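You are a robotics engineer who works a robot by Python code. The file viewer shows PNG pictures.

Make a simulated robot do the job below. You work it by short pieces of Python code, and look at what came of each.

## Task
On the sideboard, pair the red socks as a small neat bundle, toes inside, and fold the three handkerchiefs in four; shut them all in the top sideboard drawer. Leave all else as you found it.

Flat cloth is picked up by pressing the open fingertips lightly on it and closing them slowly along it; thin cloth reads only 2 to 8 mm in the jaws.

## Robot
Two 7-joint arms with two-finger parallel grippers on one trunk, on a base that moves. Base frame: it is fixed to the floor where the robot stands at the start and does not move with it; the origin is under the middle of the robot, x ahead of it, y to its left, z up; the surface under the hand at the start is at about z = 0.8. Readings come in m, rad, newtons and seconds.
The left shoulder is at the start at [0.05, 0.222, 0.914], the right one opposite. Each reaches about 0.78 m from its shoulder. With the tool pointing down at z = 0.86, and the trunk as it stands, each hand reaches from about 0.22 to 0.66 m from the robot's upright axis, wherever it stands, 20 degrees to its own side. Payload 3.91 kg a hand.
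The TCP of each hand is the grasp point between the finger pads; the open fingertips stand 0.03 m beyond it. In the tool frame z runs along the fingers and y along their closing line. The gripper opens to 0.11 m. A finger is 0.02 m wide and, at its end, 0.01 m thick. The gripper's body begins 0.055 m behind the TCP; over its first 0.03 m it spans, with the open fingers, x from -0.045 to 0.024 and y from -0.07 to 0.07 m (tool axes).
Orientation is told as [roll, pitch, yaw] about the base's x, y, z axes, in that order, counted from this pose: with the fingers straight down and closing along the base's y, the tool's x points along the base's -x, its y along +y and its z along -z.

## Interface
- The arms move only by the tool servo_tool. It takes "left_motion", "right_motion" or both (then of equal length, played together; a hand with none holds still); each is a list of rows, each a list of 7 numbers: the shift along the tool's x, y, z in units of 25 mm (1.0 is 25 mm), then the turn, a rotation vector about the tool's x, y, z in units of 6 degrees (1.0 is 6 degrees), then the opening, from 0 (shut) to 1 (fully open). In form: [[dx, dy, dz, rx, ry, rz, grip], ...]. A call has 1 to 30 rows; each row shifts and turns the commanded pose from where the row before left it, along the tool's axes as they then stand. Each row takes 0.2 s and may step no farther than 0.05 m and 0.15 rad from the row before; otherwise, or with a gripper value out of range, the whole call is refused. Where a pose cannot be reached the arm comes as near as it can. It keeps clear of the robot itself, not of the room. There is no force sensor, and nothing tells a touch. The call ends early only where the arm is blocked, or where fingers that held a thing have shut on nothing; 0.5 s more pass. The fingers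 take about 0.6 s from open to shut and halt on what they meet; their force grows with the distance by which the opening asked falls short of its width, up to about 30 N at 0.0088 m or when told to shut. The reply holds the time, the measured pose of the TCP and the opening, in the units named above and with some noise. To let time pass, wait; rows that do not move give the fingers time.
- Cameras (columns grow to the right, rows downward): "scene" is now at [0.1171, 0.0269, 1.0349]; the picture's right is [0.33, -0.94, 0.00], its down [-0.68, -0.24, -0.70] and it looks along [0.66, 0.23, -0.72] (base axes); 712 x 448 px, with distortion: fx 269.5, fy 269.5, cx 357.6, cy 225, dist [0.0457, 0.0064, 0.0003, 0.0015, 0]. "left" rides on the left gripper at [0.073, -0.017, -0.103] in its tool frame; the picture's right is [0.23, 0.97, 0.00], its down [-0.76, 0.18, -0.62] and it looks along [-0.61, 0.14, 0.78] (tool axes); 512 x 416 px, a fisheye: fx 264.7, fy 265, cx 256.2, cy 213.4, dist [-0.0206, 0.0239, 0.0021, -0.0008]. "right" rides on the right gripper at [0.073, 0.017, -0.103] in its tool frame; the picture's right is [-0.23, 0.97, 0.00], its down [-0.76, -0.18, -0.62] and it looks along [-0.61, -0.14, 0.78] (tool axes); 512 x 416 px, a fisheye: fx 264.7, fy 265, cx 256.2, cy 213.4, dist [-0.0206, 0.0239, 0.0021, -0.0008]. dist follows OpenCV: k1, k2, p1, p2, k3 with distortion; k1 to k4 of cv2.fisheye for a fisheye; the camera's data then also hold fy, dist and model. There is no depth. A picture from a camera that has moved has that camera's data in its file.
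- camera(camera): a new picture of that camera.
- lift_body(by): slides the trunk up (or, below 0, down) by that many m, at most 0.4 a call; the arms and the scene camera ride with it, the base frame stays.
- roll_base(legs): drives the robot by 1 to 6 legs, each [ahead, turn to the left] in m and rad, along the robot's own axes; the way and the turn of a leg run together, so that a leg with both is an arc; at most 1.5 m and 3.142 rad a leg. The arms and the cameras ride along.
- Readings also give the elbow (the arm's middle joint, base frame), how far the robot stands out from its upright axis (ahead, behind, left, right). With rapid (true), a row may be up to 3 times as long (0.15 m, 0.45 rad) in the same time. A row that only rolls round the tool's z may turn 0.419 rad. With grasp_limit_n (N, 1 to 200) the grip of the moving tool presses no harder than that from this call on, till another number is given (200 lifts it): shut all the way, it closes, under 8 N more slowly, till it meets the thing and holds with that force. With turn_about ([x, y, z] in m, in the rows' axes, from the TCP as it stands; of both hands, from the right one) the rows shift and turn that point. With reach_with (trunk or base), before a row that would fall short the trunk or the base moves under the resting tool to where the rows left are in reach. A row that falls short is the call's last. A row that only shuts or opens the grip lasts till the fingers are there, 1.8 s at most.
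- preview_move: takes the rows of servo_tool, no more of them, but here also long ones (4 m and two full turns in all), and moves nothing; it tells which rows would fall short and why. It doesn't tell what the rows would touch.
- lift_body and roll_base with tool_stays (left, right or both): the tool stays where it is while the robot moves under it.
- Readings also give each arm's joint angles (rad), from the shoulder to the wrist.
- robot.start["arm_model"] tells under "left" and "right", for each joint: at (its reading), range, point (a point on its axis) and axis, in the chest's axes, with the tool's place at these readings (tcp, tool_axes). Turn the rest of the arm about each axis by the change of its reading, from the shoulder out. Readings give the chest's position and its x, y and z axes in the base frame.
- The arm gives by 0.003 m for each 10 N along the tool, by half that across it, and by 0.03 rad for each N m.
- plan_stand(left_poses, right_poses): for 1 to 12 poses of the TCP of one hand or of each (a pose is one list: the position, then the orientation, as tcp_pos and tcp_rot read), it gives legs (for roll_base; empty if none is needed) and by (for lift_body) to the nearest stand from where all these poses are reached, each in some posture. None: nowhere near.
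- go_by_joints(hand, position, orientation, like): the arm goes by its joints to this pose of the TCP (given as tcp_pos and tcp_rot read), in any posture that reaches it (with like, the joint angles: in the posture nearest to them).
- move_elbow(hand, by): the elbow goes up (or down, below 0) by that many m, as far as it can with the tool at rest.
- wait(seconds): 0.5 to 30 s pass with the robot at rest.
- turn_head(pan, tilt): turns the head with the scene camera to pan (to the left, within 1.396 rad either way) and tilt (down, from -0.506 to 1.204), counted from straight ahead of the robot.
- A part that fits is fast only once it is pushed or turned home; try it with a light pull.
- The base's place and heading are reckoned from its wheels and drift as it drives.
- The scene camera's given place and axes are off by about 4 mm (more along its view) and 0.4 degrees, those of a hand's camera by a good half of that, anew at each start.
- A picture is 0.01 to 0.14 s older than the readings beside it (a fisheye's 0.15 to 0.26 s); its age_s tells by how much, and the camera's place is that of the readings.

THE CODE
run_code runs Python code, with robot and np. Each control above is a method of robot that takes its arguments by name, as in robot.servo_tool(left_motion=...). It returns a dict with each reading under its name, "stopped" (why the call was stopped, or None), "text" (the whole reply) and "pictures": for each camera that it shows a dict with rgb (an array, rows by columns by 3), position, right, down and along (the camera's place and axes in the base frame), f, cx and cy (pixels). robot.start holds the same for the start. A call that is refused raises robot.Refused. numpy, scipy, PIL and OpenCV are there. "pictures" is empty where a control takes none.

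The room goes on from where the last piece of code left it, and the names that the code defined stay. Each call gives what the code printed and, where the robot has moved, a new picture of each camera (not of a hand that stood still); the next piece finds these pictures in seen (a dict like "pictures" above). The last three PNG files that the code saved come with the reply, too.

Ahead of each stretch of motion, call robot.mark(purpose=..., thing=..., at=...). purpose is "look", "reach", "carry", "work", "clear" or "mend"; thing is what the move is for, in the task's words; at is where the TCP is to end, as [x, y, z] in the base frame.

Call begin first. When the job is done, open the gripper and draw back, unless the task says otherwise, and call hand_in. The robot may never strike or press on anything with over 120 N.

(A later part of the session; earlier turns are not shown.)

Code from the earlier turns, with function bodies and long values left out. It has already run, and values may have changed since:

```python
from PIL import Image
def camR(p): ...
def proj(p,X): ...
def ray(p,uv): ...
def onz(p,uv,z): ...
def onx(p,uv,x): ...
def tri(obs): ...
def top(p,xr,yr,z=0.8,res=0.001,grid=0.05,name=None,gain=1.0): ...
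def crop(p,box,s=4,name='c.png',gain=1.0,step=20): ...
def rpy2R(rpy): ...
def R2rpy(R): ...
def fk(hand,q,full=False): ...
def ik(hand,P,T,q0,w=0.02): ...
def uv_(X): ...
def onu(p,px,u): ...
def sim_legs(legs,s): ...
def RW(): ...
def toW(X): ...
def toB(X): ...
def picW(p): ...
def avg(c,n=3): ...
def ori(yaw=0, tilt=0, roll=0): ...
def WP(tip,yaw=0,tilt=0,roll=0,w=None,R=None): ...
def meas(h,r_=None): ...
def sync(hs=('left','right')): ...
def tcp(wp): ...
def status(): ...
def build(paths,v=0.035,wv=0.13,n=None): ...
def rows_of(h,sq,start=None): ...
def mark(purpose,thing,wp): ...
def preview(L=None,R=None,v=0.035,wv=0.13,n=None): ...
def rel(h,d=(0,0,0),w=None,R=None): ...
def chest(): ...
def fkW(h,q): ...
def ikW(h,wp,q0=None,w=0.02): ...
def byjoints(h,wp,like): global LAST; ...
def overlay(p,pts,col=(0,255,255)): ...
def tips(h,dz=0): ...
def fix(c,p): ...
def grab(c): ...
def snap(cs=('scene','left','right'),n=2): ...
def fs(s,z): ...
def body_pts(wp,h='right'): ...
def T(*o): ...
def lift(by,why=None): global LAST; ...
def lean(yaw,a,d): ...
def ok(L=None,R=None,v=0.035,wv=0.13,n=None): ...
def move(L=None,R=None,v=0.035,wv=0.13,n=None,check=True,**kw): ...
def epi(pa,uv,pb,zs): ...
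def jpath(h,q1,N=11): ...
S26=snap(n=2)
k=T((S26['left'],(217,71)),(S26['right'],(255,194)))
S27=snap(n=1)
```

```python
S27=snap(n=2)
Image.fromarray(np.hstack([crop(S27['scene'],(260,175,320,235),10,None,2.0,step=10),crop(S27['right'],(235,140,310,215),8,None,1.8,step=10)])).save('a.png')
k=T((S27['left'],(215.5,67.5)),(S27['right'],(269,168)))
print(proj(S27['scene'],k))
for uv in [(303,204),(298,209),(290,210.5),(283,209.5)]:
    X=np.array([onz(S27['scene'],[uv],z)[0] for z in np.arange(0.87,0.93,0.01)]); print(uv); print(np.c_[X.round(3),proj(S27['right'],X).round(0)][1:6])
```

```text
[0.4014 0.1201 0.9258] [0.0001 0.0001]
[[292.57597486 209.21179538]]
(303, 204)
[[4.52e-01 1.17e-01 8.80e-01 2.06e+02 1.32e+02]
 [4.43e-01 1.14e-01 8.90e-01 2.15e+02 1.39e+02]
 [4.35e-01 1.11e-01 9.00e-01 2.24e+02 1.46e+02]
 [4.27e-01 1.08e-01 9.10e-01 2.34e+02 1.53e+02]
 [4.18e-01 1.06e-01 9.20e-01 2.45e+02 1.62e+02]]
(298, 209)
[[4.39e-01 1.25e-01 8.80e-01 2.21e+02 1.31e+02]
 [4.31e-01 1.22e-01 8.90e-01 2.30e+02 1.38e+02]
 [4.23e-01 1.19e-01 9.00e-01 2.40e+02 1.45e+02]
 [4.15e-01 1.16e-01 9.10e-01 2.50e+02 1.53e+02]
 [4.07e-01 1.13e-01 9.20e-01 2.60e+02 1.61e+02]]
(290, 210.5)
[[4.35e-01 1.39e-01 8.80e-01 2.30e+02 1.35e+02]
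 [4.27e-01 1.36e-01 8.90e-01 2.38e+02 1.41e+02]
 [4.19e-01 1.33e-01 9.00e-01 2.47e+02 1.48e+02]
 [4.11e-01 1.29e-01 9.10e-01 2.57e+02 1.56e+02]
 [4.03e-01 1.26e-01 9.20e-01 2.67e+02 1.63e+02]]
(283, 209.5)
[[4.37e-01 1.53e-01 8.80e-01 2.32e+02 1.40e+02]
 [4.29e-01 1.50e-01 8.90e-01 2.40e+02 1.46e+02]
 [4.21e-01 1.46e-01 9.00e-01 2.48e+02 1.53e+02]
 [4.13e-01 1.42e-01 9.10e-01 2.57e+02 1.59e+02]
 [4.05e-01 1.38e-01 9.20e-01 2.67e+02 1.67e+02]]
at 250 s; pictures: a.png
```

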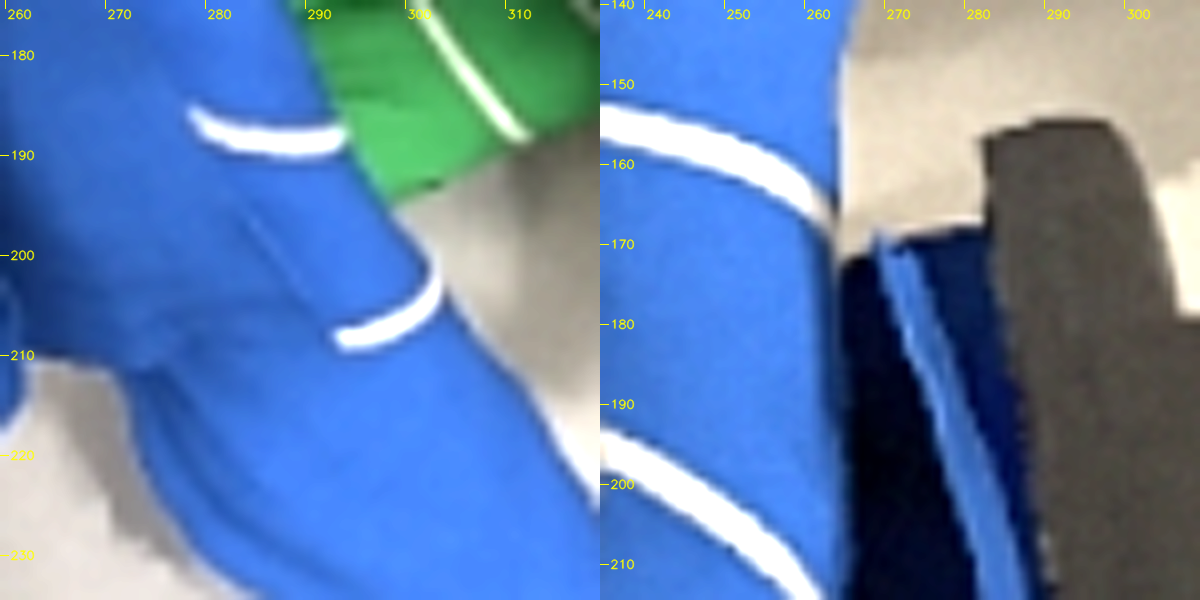

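```python
move(R=[WP([0.3965,0.102,0.945],88,60,w=0.017)],v=0.02,why=('mend','corner of the blue handkerchief'))
Image.fromarray(np.hstack([crop(grab('scene'),(260,175,330,235),10,None,2.0,step=10),crop(grab('right'),(215,130,310,230),6,None,1.8,step=10)])).save('a.png')
```

```text
left tip [0.43   0.1693 1.0196] err(mm) [-0.  -0.7 -0.4] rot err [ 0.  -0.1  0.6] w 0.0023 q [ 1.75  0.72 -1.58  1.81  1.72 -1.64  1.25] elb [0.27 0.41 1.22]
right tip [0.3968 0.1018 0.9451] err(mm) [ 0.3 -0.2  0.1] rot err [ 0.1  0.2 -0. ] w 0.0171 q [ 1.28  0.58 -1.64  1.87  1.69 -0.42 -0.48] elb [ 0.31 -0.36  1.1 ]
chest [-0.    -0.     1.176] t 250.7 stopped None
at 251 s; pictures: scene, right, a.png
```

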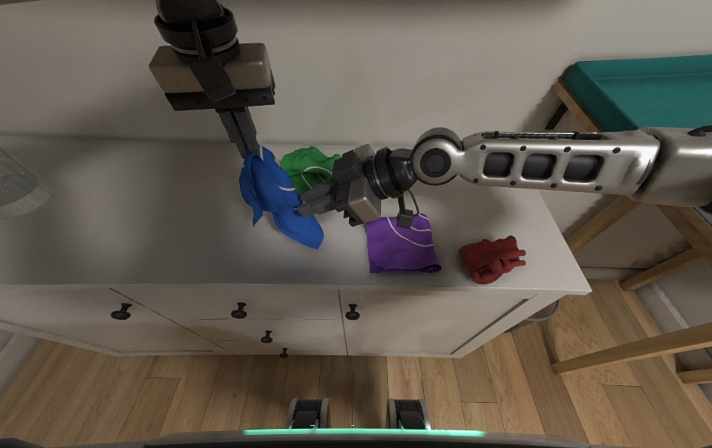

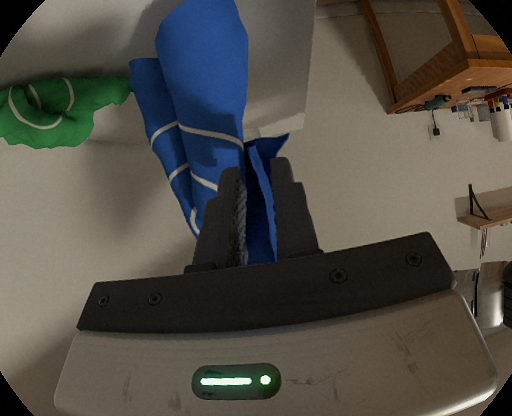

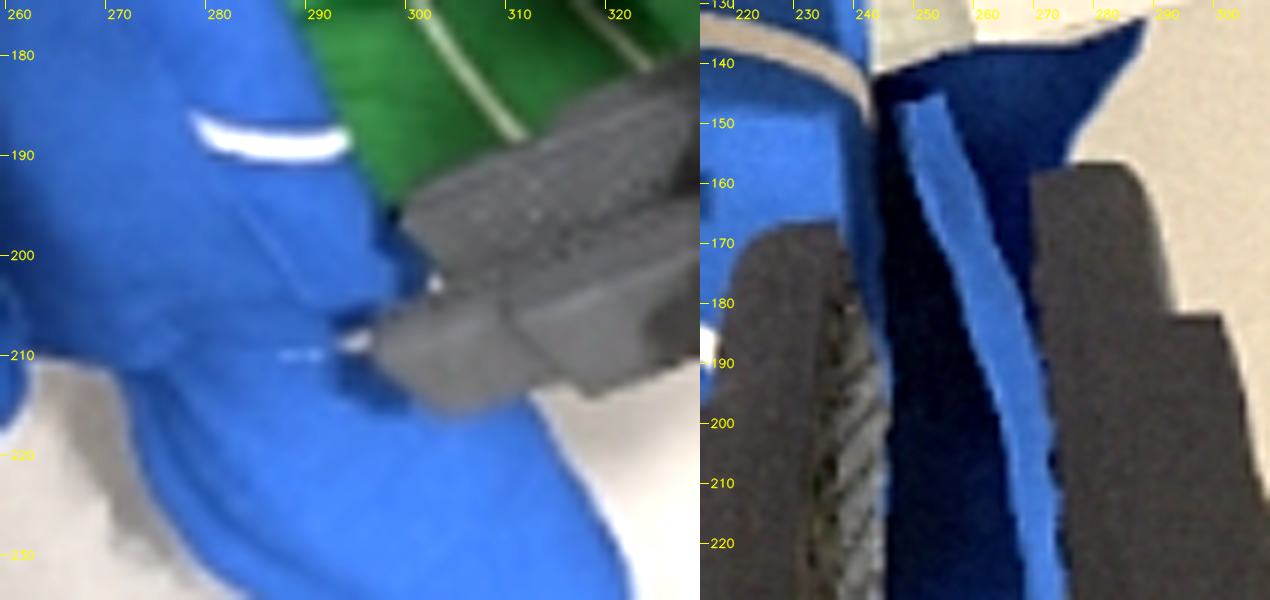

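```python
move(R=[WP([0.3945,0.140,0.929],88,60,w=0.016)],v=0.012,why=('mend','corner of the blue handkerchief'),quiet=True)
a=crop(grab('right'),(205,120,310,230),5,None,1.8,step=10)
move(R=[rel('right',w=0.0),None],n=[1,1],check=False)
b=crop(grab('right'),(205,120,310,230),5,None,1.8,step=10)
Image.fromarray(np.hstack([a,b,crop(grab('scene'),(255,175,315,230),10,None,2.0,step=10)[:,:550]])).save('a.png')
```

```text
left tip [0.4301 0.1694 1.0196] err(mm) [ 0.1 -0.6 -0.4] rot err [ 0.  -0.1  0.6] w 0.0023 q [ 1.75  0.72 -1.58  1.81  1.72 -1.64  1.25] elb [0.27 0.41 1.22]
right tip [0.3948 0.1395 0.929 ] err(mm) [ 0.3 -0.5 -0. ] rot err [-0.   0.2 -0. ] w 0.002 q [ 1.27  0.45 -1.67  1.78  1.58 -0.38 -0.37] elb [ 0.32 -0.33  1.09]
chest [ 0.    -0.     1.176] t 253.1 stopped None
at 253 s; pictures: scene, right, a.png
```

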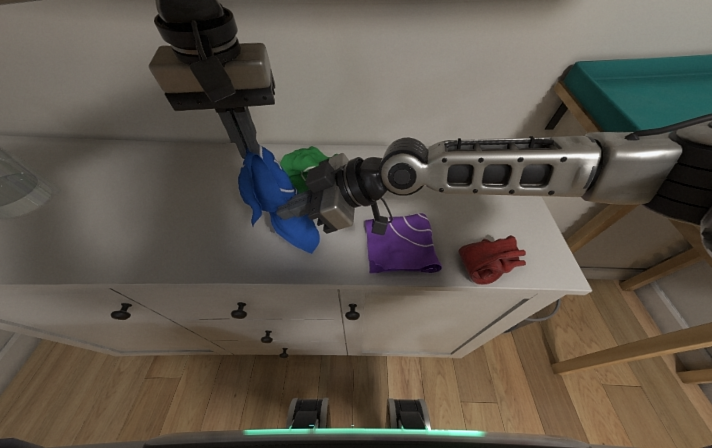

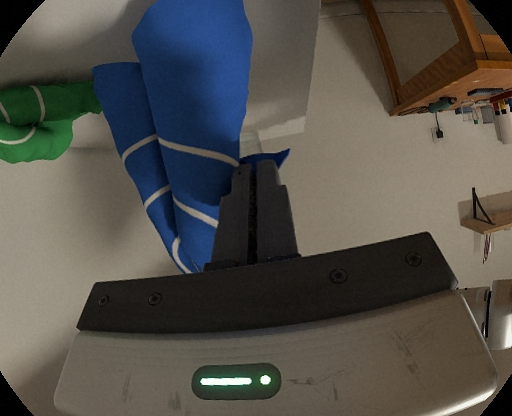

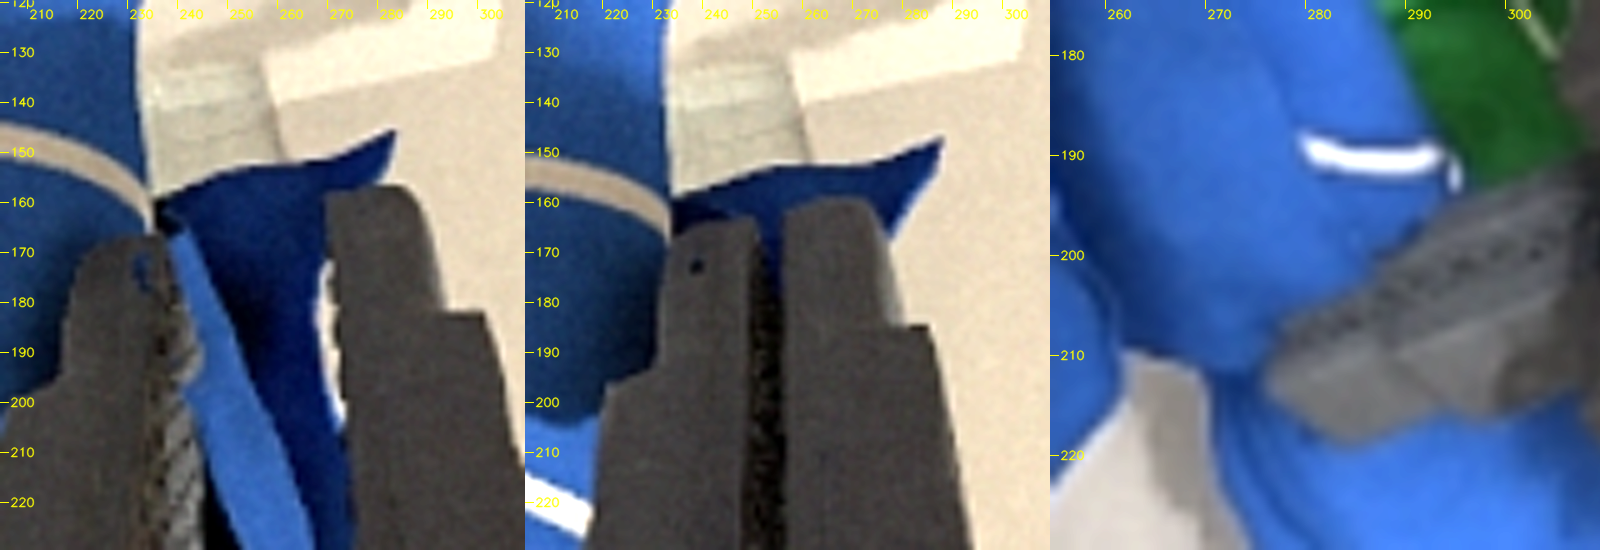

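```python
move([WP([0.425,0.205,0.995],0,0)],[WP([0.398,0.112,0.99],88,52)],v=0.02,why=('mend','blue handkerchief'),quiet=True)
move([rel('left',w=0.04)],n=[1],check=False,quiet=True)
L=[WP([0.42,0.26,1.01],-30,12,w=0.04),WP([0.41,0.30,0.96],-88,52,w=0.04)]
R=[WP([0.40,0.09,1.03],88,42),WP([0.41,0.07,1.115],88,25)]
move(L,R,v=0.03,why=('mend','blue handkerchief'))
LAST=robot.wait(seconds=1.5)
S28=snap(n=1)
Image.fromarray(np.hstack([crop(S28['scene'],(230,80,380,270),4,None,2.2),crop(S28['left'],(170,60,360,250),4,None,2.0)])).save('a.png')
```

```text
left tip [0.4093 0.2989 0.9603] err(mm) [-0.7 -1.1  0.3] rot err [-0.5 -0.1  0.4] w 0.0401 q [ 1.26  1.34 -1.47  1.57  2.44 -1.26 -1.58] elb [0.12 0.51 1.15]
right tip [0.411  0.07   1.1158] err(mm) [ 1.  -0.   0.8] rot err [-0.1  0.1 -0.1] w 0.002 q [ 1.9   0.34 -1.52  1.65  1.98 -1.27 -0.19] elb [ 0.33 -0.3   1.27]
chest [0.    0.    1.176] t 260.4 stopped None
at 262 s; pictures: scene, right, left, a.png
```

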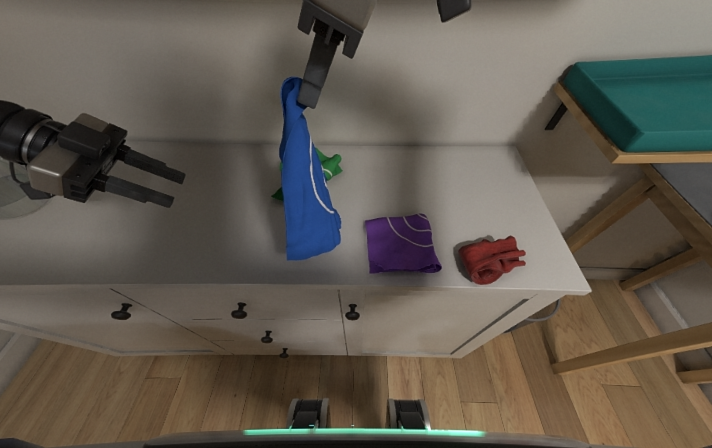

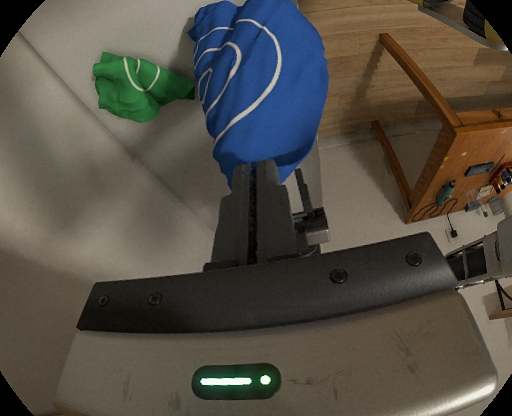

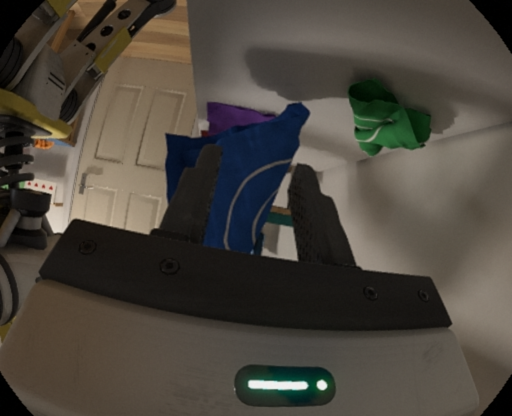

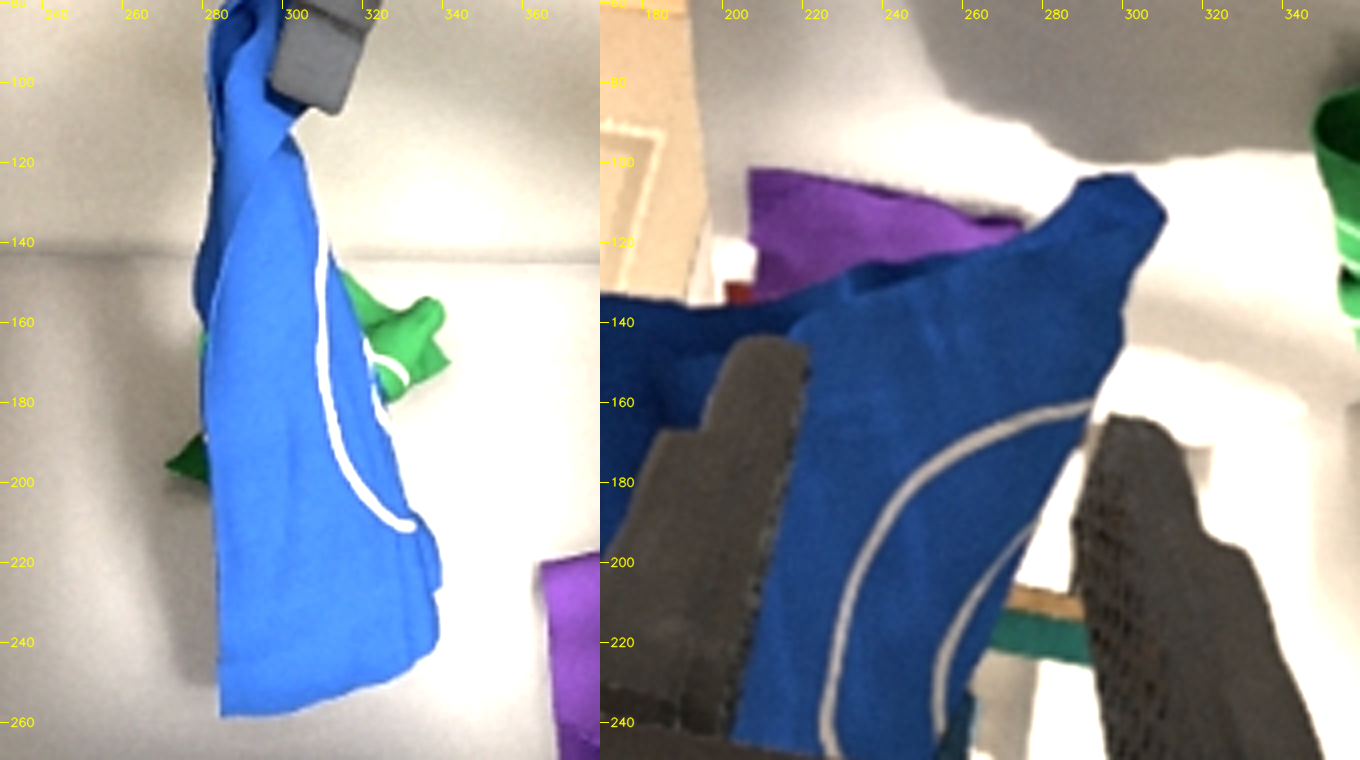

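```python
S28=snap(n=1)
Image.fromarray(np.hstack([crop(S28['scene'],(265,205,355,275),8,None,2.0,step=10),crop(S28['left'],(150,110,240,180),8,None,2.6,step=10)])).save('a.png')
def bluemask(p):
    a=p['rgb'].astype(int); return (a[...,2]>a[...,0]*1.8+8)&(a[...,2]>a[...,1]*1.25)
def extreme(p,box,d,mask=bluemask):
    m=mask(p); x0,y0,x1,y1=box; ys,xs=np.nonzero(m[y0:y1,x0:x1]); s_=xs*d[0]+ys*d[1]; i=np.argsort(-s_)[:1]; return (xs[i].mean()+x0+0.5*np.sign(d[0]),ys[i].mean()+y0+0.5*np.sign(d[1]))
for _ in range(3):
    ps,pl=grab('scene'),grab('left')
    u1=extreme(ps,(260,230,320,280),(-1,1)); u2=extreme(pl,(140,110,200,170),(-1,-1)); print(u1,u2); k=T((ps,u1),(pl,u2))
epi(ps,(310,256),pl,[0.87,0.88,0.89,0.90,0.91])
```

```text
(np.float64(294.5), np.float64(259.5)) (np.float64(169.5), np.float64(135.5))
[0.3181 0.107  0.9056] [0.0015 0.0015]
(np.float64(295.5), np.float64(259.5)) (np.float64(170.5), np.float64(135.5))
[0.3188 0.1055 0.9049] [0.0018 0.0018]
(np.float64(295.5), np.float64(259.5)) (np.float64(169.5), np.float64(135.5))
[0.318  0.1055 0.9053] [0.0013 0.0013]
[[3.430e-01 9.100e-02 8.700e-01 1.933e+02 1.168e+02]
 [3.370e-01 8.900e-02 8.800e-01 1.879e+02 1.231e+02]
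 [3.320e-01 8.700e-02 8.900e-01 1.826e+02 1.296e+02]
 [3.260e-01 8.500e-02 9.000e-01 1.773e+02 1.361e+02]
 [3.210e-01 8.300e-02 9.100e-01 1.721e+02 1.425e+02]]
at 265 s; pictures: a.png
```

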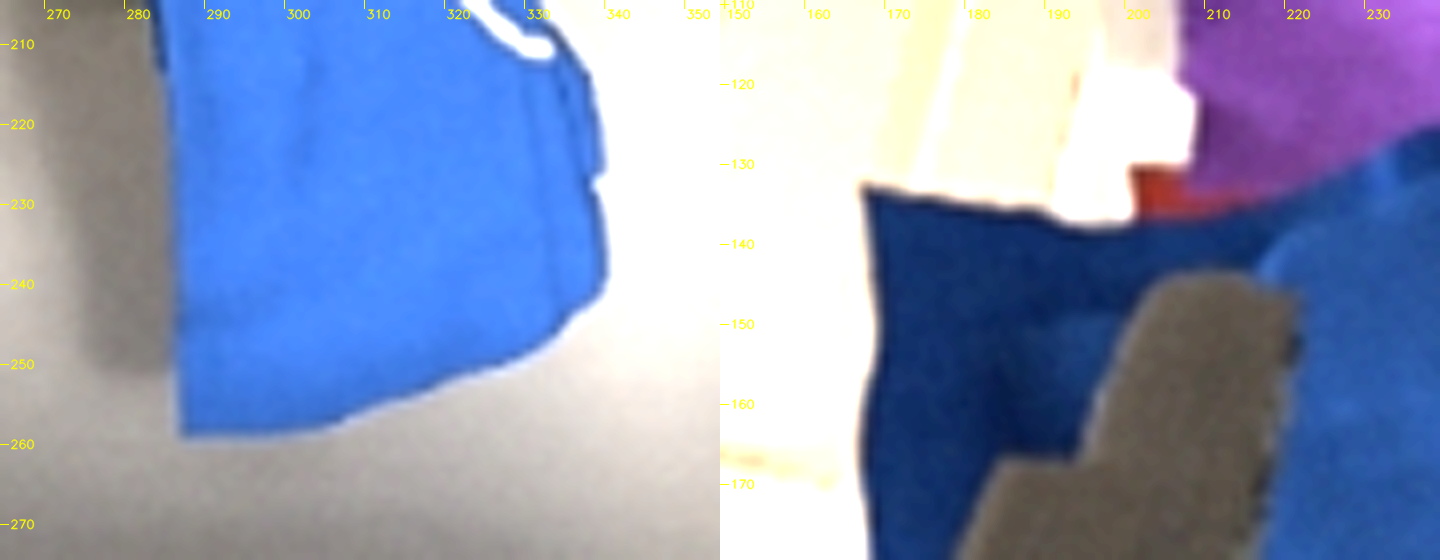

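```python
def unit(v): v=np.asarray(v,float); return v/np.linalg.norm(v)
def frame(z,y):
    z=unit(z); y=np.asarray(y,float); y=unit(y-z*(y@z)); return np.c_[np.cross(y,z),y,z]
t1=unit([0.40,-0.9,-0.2]); t2=unit([0.36,-0.15,0.91]); nrm=-unit(np.cross(t1,t2)); zt=unit(t1-0.3*t2)
Rg=frame(zt,nrm*[1,1,0.7]); print(Rg.round(2))
g3=k+0.020*t1+0.006*t2
move([WP(g3-0.06*zt,R=Rg,w=0.04),WP(g3-0.012*zt,R=Rg,w=0.036)],v=[0.035,0.016],why=('mend','second corner of the blue handkerchief'))
Image.fromarray(np.hstack([crop(grab('scene'),(255,220,335,290),8,None,2.0,step=10),crop(grab('left'),(190,110,330,230),14/3,None,2.4,step=10)[:560]])).save('a.png')
```

```text
[[-0.37  0.88  0.28]
 [ 0.35  0.42 -0.84]
 [-0.86 -0.21 -0.47]]
left tip [0.3251 0.0951 0.9121] err(mm) [ 0.4 -1.6 -0.4] rot err [-0.1 -0.1  0.5] w 0.0362 q [ 1.24  1.29 -1.91  2.3   1.93 -0.13 -0.71] elb [0.13 0.51 1.14]
right tip [0.4107 0.07   1.1156] err(mm) [ 0.7 -0.   0.6] rot err [-0.1  0.  -0.1] w 0.002 q [ 1.9   0.35 -1.52  1.65  1.98 -1.27 -0.19] elb [ 0.33 -0.3   1.27]
chest [-0.     0.     1.176] t 267.7 stopped None
at 268 s; pictures: scene, left, a.png
```

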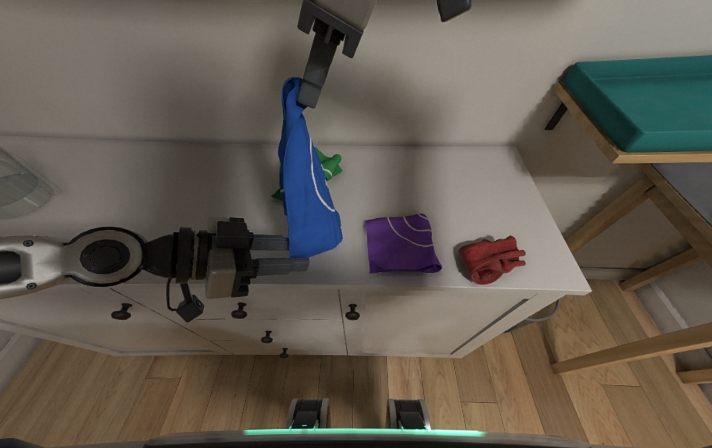

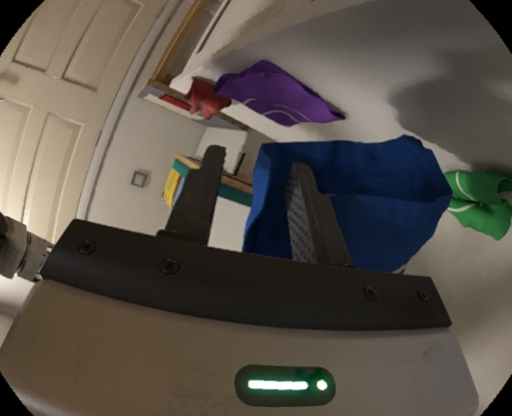

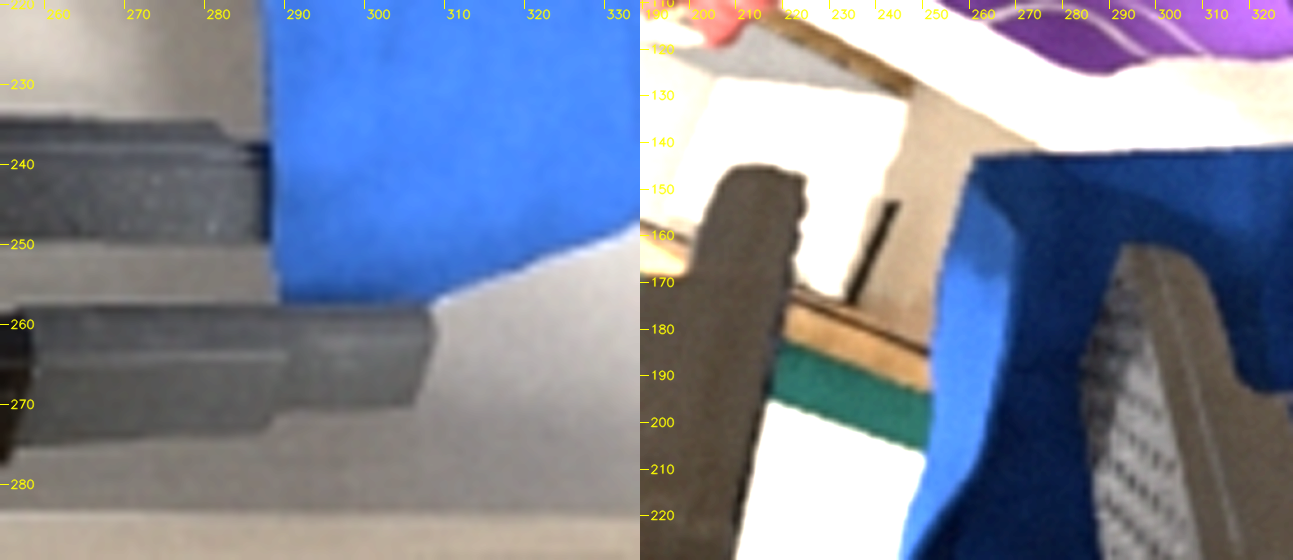

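```python
move([rel('left',w=0.0),None],n=[1,1],check=False,why=('mend','second corner of the blue handkerchief'))
assert LAST['left_width']>0.0005
L=[WP([0.335,0.15,0.925],-78,35),WP([0.35,0.225,0.985],-85,15),WP([0.355,0.265,1.06],-88,5)]
R=[WP([0.395,0.062,1.10],88,30),WP([0.37,0.05,1.075],85,35),WP([0.355,0.045,1.05],80,38)]
move(L,R,v=0.022,why=('work','blue handkerchief'))
S29=snap(n=1)
crop(S29['scene'],(130,130,380,290),4.5,'a.png',2.0);
```

```text
left tip [0.3255 0.0954 0.9121] err(mm) [ 0.8 -1.3 -0.3] rot err [-0.1 -0.2  0.6] w 0.002 q [ 1.24  1.29 -1.91  2.3   1.93 -0.13 -0.71] elb [0.13 0.51 1.14]
right tip [0.4107 0.0699 1.1154] err(mm) [ 0.7 -0.1  0.4] rot err [-0.   0.1 -0.1] w 0.002 q [ 1.9   0.35 -1.52  1.65  1.98 -1.27 -0.19] elb [ 0.33 -0.3   1.27]
chest [ 0.    -0.     1.176] t 268.5 stopped None
left tip [0.3545 0.2649 1.0605] err(mm) [-0.5 -0.1  0.5] rot err [0.  0.  0.6] w 0.002 q [ 2.08  1.17 -1.78  2.08  1.92 -1.63 -0.63] elb [0.16 0.49 1.24]
right tip [0.3558 0.0448 1.0501] err(mm) [ 0.8 -0.2  0.1] rot err [ 0.1 -0.1 -0.1] w 0.002 q [ 1.8   0.64 -1.64  2.16  1.65 -0.87  0.19] elb [ 0.3  -0.38  1.23]
chest [0.    0.    1.176] t 271.9 stopped None
at 272 s; pictures: scene, right, left, a.png
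```

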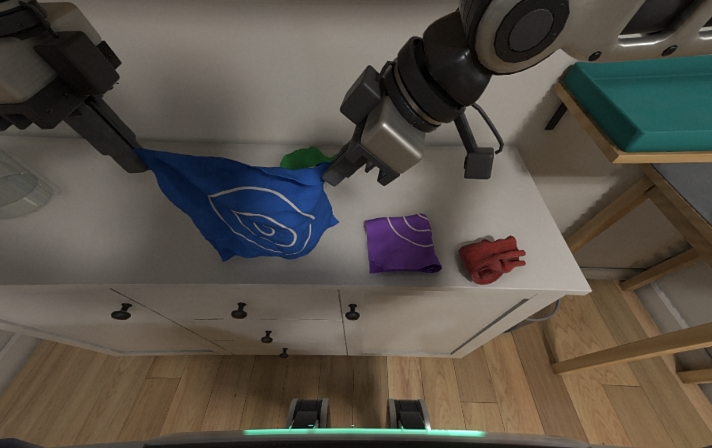

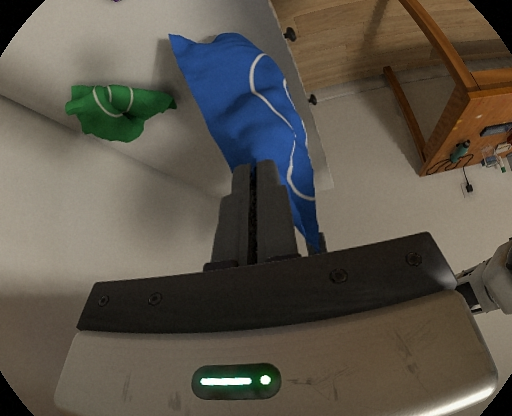

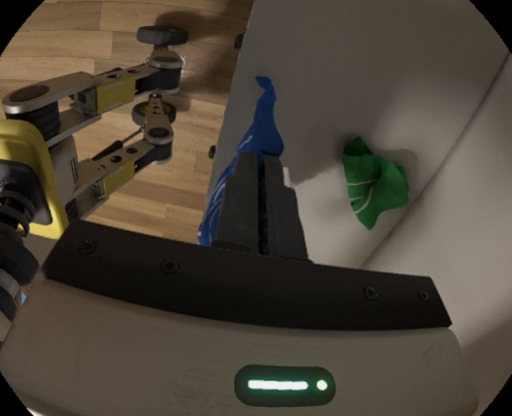

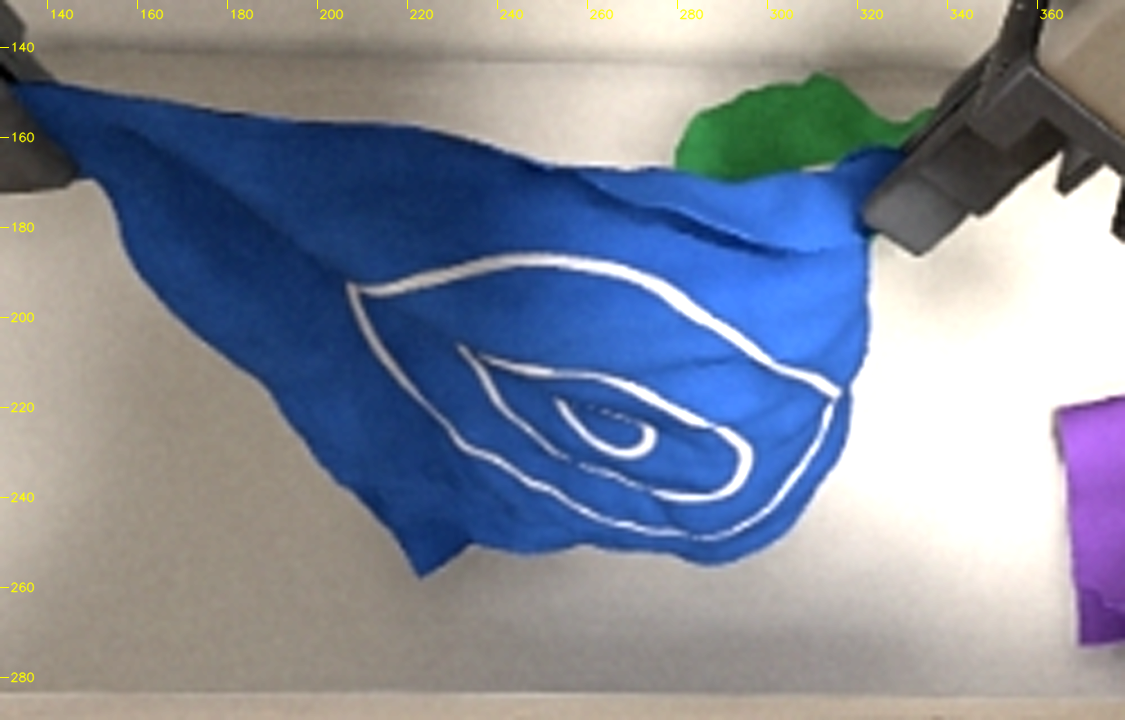

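```python
L=[WP([0.30,0.268,1.045],-88,5)]
R=[WP([0.295,0.042,1.03],R=lean(5,38,88))]
move(L,R,v=0.02,wv=0.11,why=('work','blue handkerchief'))
LAST=robot.wait(seconds=1.0)
S29=snap(n=1)
crop(S29['scene'],(130,160,380,320),4.5,'a.png',2.0);
```

```text
left tip [0.2997 0.2671 1.045 ] err(mm) [-0.3 -0.9  0. ] rot err [ 0.  -0.1  0.3] w 0.002 q [ 2.08  1.32 -1.76  2.3   1.92 -1.64 -0.56] elb [0.12 0.51 1.22]
right tip [0.2963 0.0419 1.0307] err(mm) [ 1.3 -0.1  0.7] rot err [ 0.2 -0.1  0.1] w 0.002 q [ 1.82  0.65 -1.7   2.32  1.62 -0.79  1.63] elb [ 0.3  -0.38  1.23]
chest [ 0.    -0.     1.175] t 277.7 stopped None
at 279 s; pictures: scene, right, left, a.png
```

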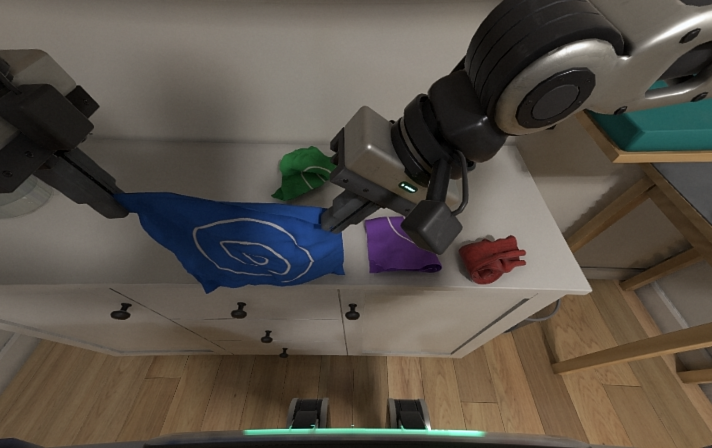

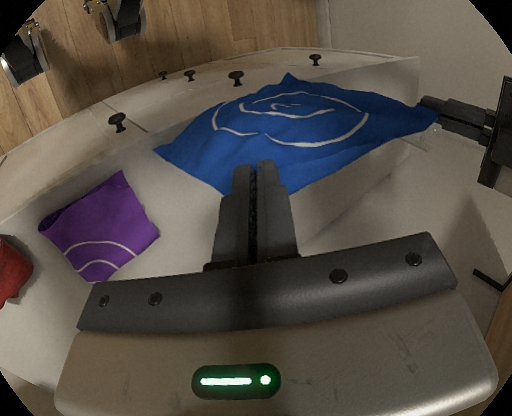

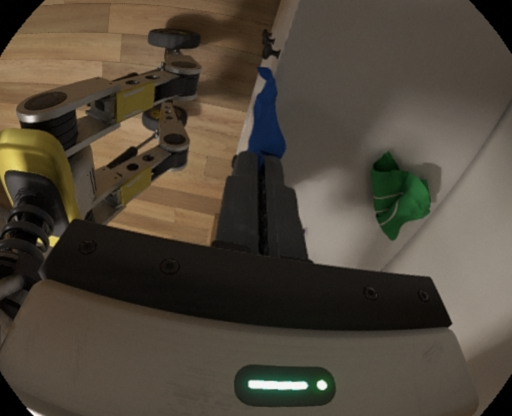

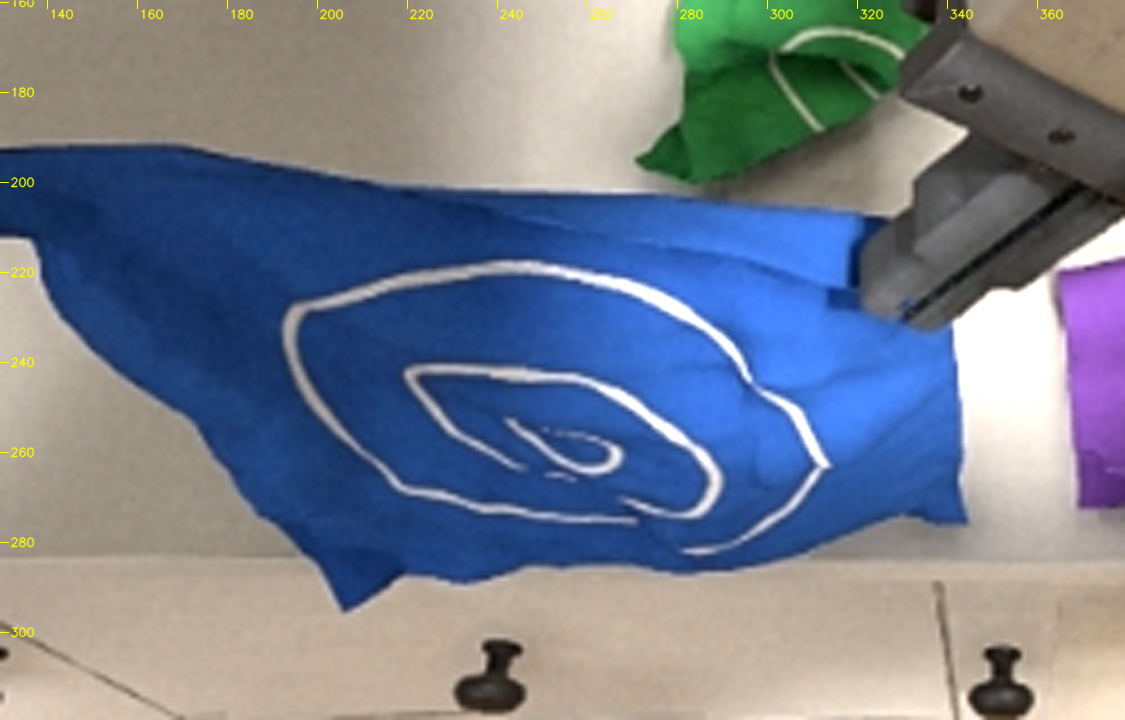

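```python
T((S29['scene'],(344,276)),(S29['right'],(153,150))); T((S29['scene'],(206,295)),(S29['right'],(287,73)))
Rr=lean(5,36,88)
L=[WP([0.280,0.268,1.045],-88,5),WP([0.280,0.268,0.96],-88,5),WP([0.37,0.268,0.92],-88,5),WP([0.50,0.268,0.90],-88,5)]
R=[WP([0.258,0.042,1.035],R=Rr),WP([0.258,0.042,0.95],R=Rr),WP([0.35,0.042,0.91],R=Rr),WP([0.485,0.042,0.89],R=Rr)]
move(L,R,v=[0.02,0.025,0.018,0.018],why=('work','blue handkerchief'))
S30=snap(n=1)
top(S30['scene'],(0.28,0.60),(-0.04,0.36),res=0.0004,name='t0.png',gain=1.8,grid=0.02);
```

```text
[0.3378 0.0351 0.8055] [0.0024 0.0024]
[0.2929 0.2793 0.812 ] [0.0013 0.0013]
left tip [0.4997 0.2688 0.8997] err(mm) [-0.3  0.8 -0.3] rot err [0.  0.  0.2] w 0.002 q [ 1.69  0.81 -1.94  1.47  1.76 -1.25 -0.95] elb [0.26 0.43 1.19]
right tip [0.4856 0.0424 0.8902] err(mm) [0.6 0.4 0.2] rot err [ 0.2 -0.  -0.2] w 0.002 q [ 1.48  0.44 -1.79  1.48  1.89 -0.76  0.79] elb [ 0.33 -0.32  1.14]
chest [0.    0.    1.175] t 283.5 stopped None
at 284 s; pictures: scene, right, left, t0.png
```

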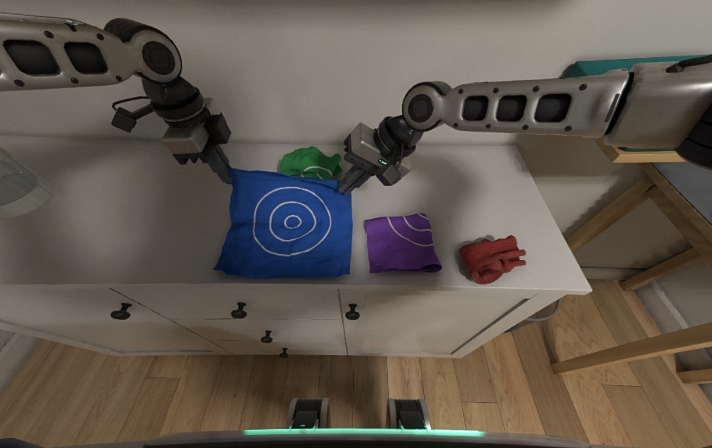

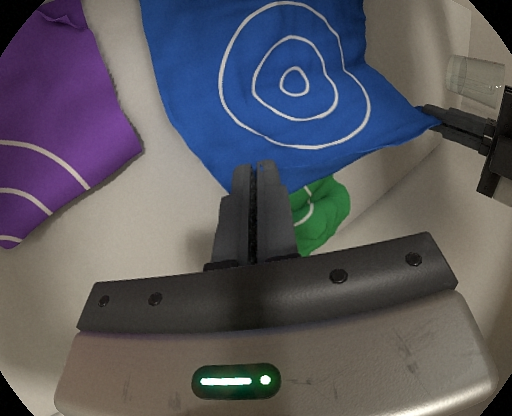

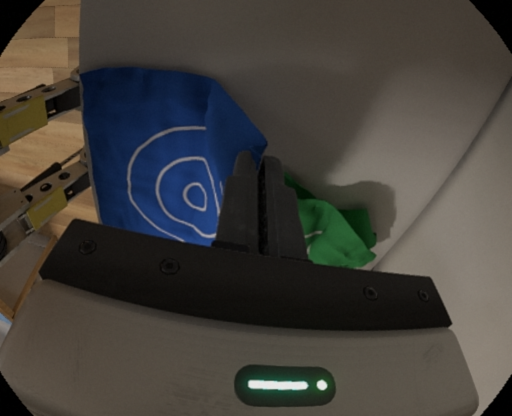

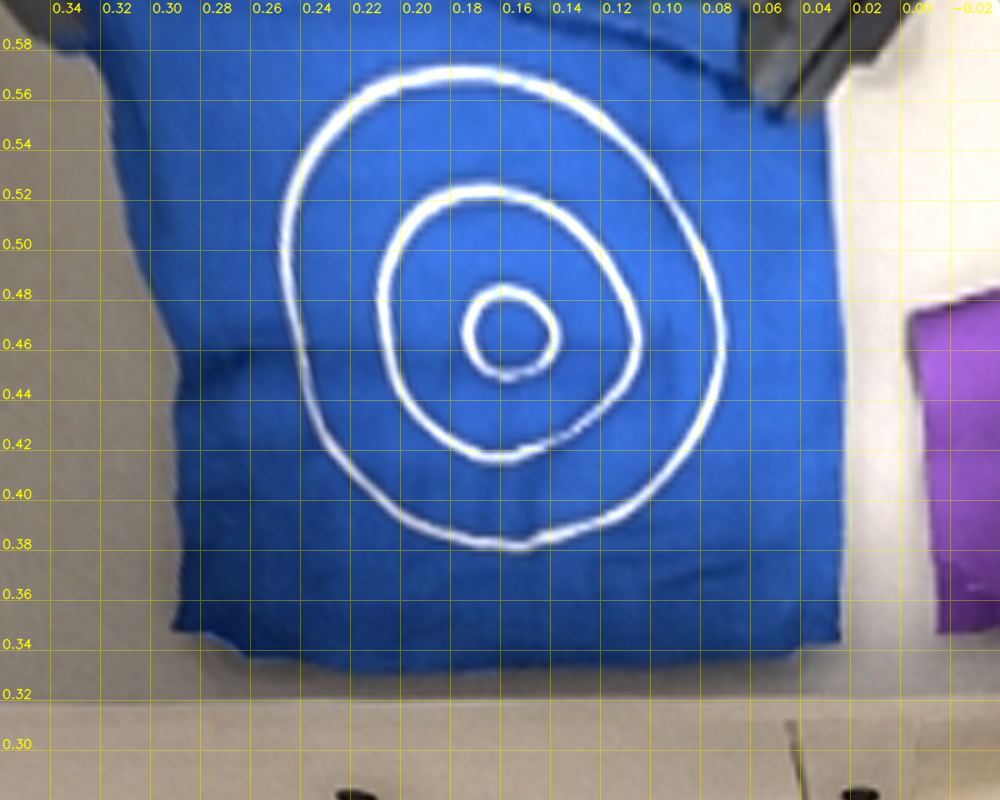

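```python
move([WP([0.518,0.270,0.898],-88,5)],[WP([0.502,0.042,0.888],R=Rr)],v=0.01,why=('work','blue handkerchief'),quiet=True)
S30=snap(('scene','left'),n=1)
a=top(S30['scene'],(0.31,0.41),(-0.02,0.34),res=0.0004,z=0.804,gain=2.0,grid=0.02)
L=[WP([0.475,0.272,0.893],R=lean(-88,10,-50)),WP([0.42,0.274,0.868],R=lean(-88,20,-25)),WP([0.374,0.275,0.826],R=lean(-88,28,-15))]
R=[WP([0.47,0.041,0.885],R=Rr),WP([0.42,0.040,0.862],R=Rr),WP([0.368,0.039,0.825],R=lean(0,35,88))]
move(L,R,v=0.015)
S31=snap(n=1)
b=top(S31['scene'],(0.31,0.51),(-0.02,0.34),res=0.0004,z=0.804,gain=2.0,grid=0.02)
Image.fromarray(np.vstack([a,b])).save('t0.png')
```

```text
left tip [0.3732 0.2726 0.827 ] err(mm) [-0.8 -2.4  1. ] rot err [-0.2 -0.   0.2] w 0.002 q [ 1.46  1.32 -2.09  2.26  0.64 -0.81 -0.22] elb [0.13 0.51 1.16]
right tip [0.3679 0.0406 0.8265] err(mm) [-0.1  1.6  1.5] rot err [0.5 0.2 0.3] w 0.002 q [ 1.45  0.5  -2.03  1.88  1.36 -0.5   1.44] elb [ 0.33 -0.34  1.14]
chest [0.    0.    1.176] t 287.7 stopped None
at 288 s; pictures: scene, right, left, t0.png
```

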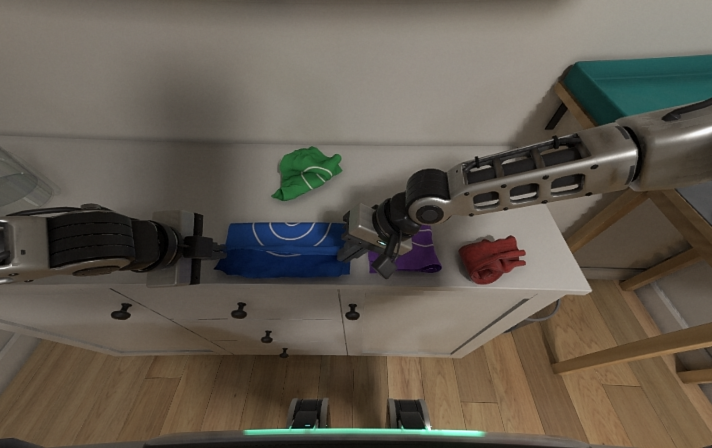

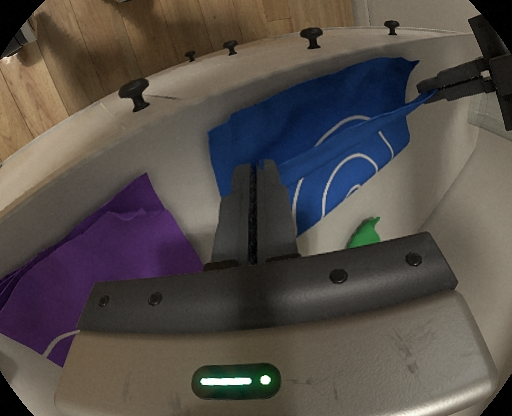

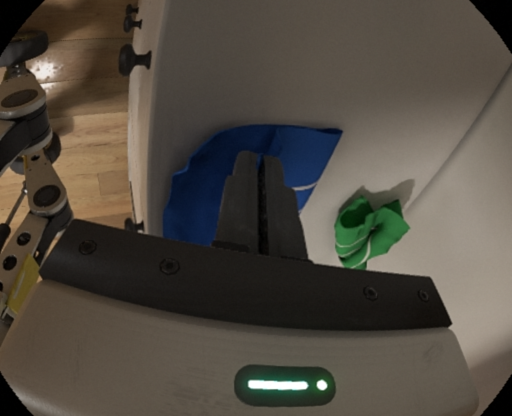

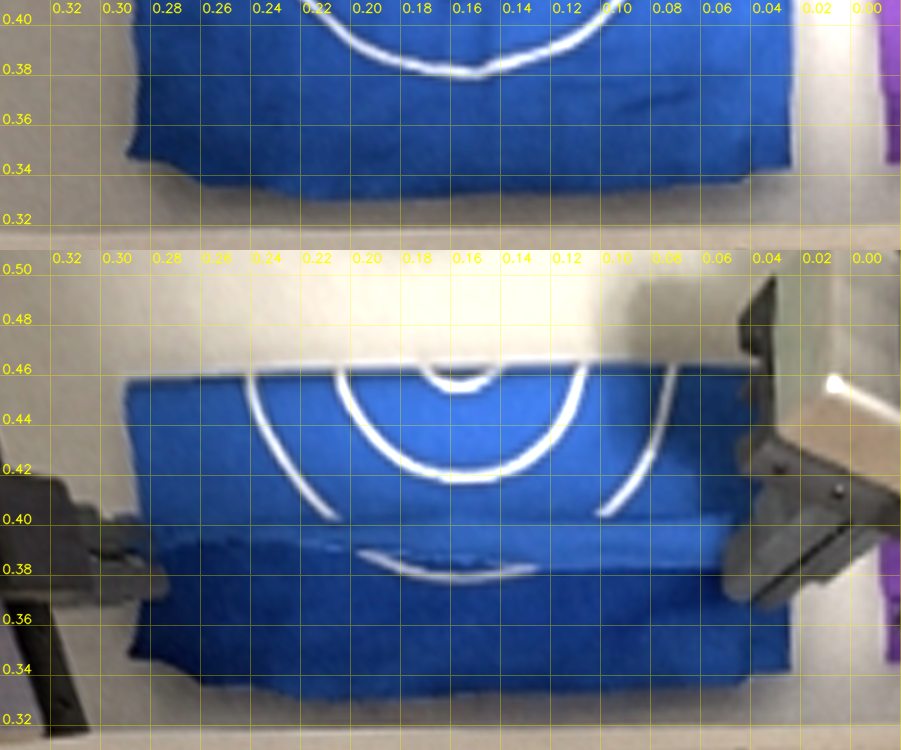

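```python
move([WP([0.355,0.270,0.816],R=lean(-88,28,-15))],[WP([0.350,0.043,0.815],R=lean(0,35,88))],v=0.008,why=('work','blue handkerchief'))
L=[rel('left',(-0.003,0.003,0.006),w=0.028),rel('left',(-0.005,0.004,0.009),w=0.032),WP([0.35,0.275,0.865],R=lean(-75,18,-20),w=0.04)]
R=[rel('right',(0,-0.004,0.008),w=0.028),rel('right',(0,-0.006,0.011),w=0.032),WP([0.355,0.01,0.87],R=lean(5,30,88),w=0.04)]
move(L,R,n=[3,1,3],why=('clear','blue handkerchief'))
S32=snap(n=2)
a=top(S32['scene'],(0.30,0.49),(-0.0,0.32),res=0.0003,z=0.804,gain=2.2,grid=0.02); b=top(S32['right'],(0.30,0.49),(-0.0,0.32),res=0.0003,z=0.804,gain=2.0,grid=0.02)
Image.fromarray(np.vstack([a,b])).save('t0.png')
```

```text
left tip [0.3551 0.2702 0.8158] err(mm) [ 0.1  0.2 -0.2] rot err [0.1 0.1 0.4] w 0.002 q [ 1.4   1.33 -2.1   2.3   0.54 -0.82 -0.16] elb [0.12 0.51 1.15]
right tip [0.3506 0.0434 0.8155] err(mm) [0.6 0.4 0.5] rot err [0.1 0.2 0.1] w 0.002 q [ 1.43  0.49 -2.04  1.92  1.22 -0.51  1.57] elb [ 0.32 -0.34  1.13]
chest [ 0.    -0.     1.175] t 288.8 stopped None
left tip [0.3494 0.275  0.8649] err(mm) [-0.6  0.  -0.1] rot err [0.1 0.  0.4] w 0.04 q [ 1.56  1.36 -2.    2.31  1.04 -1.01 -0.23] elb [0.12 0.51 1.17]
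right tip [0.3552 0.0101 0.8701] err(mm) [0.2 0.1 0.1] rot err [-0.1 -0.1  0. ] w 0.04 q [ 1.61  0.57 -2.04  2.04  1.4  -0.63  1.43] elb [ 0.32 -0.36  1.18]
chest [0.    0.    1.178] t 290.7 stopped None
at 291 s; pictures: scene, right, left, t0.png
```

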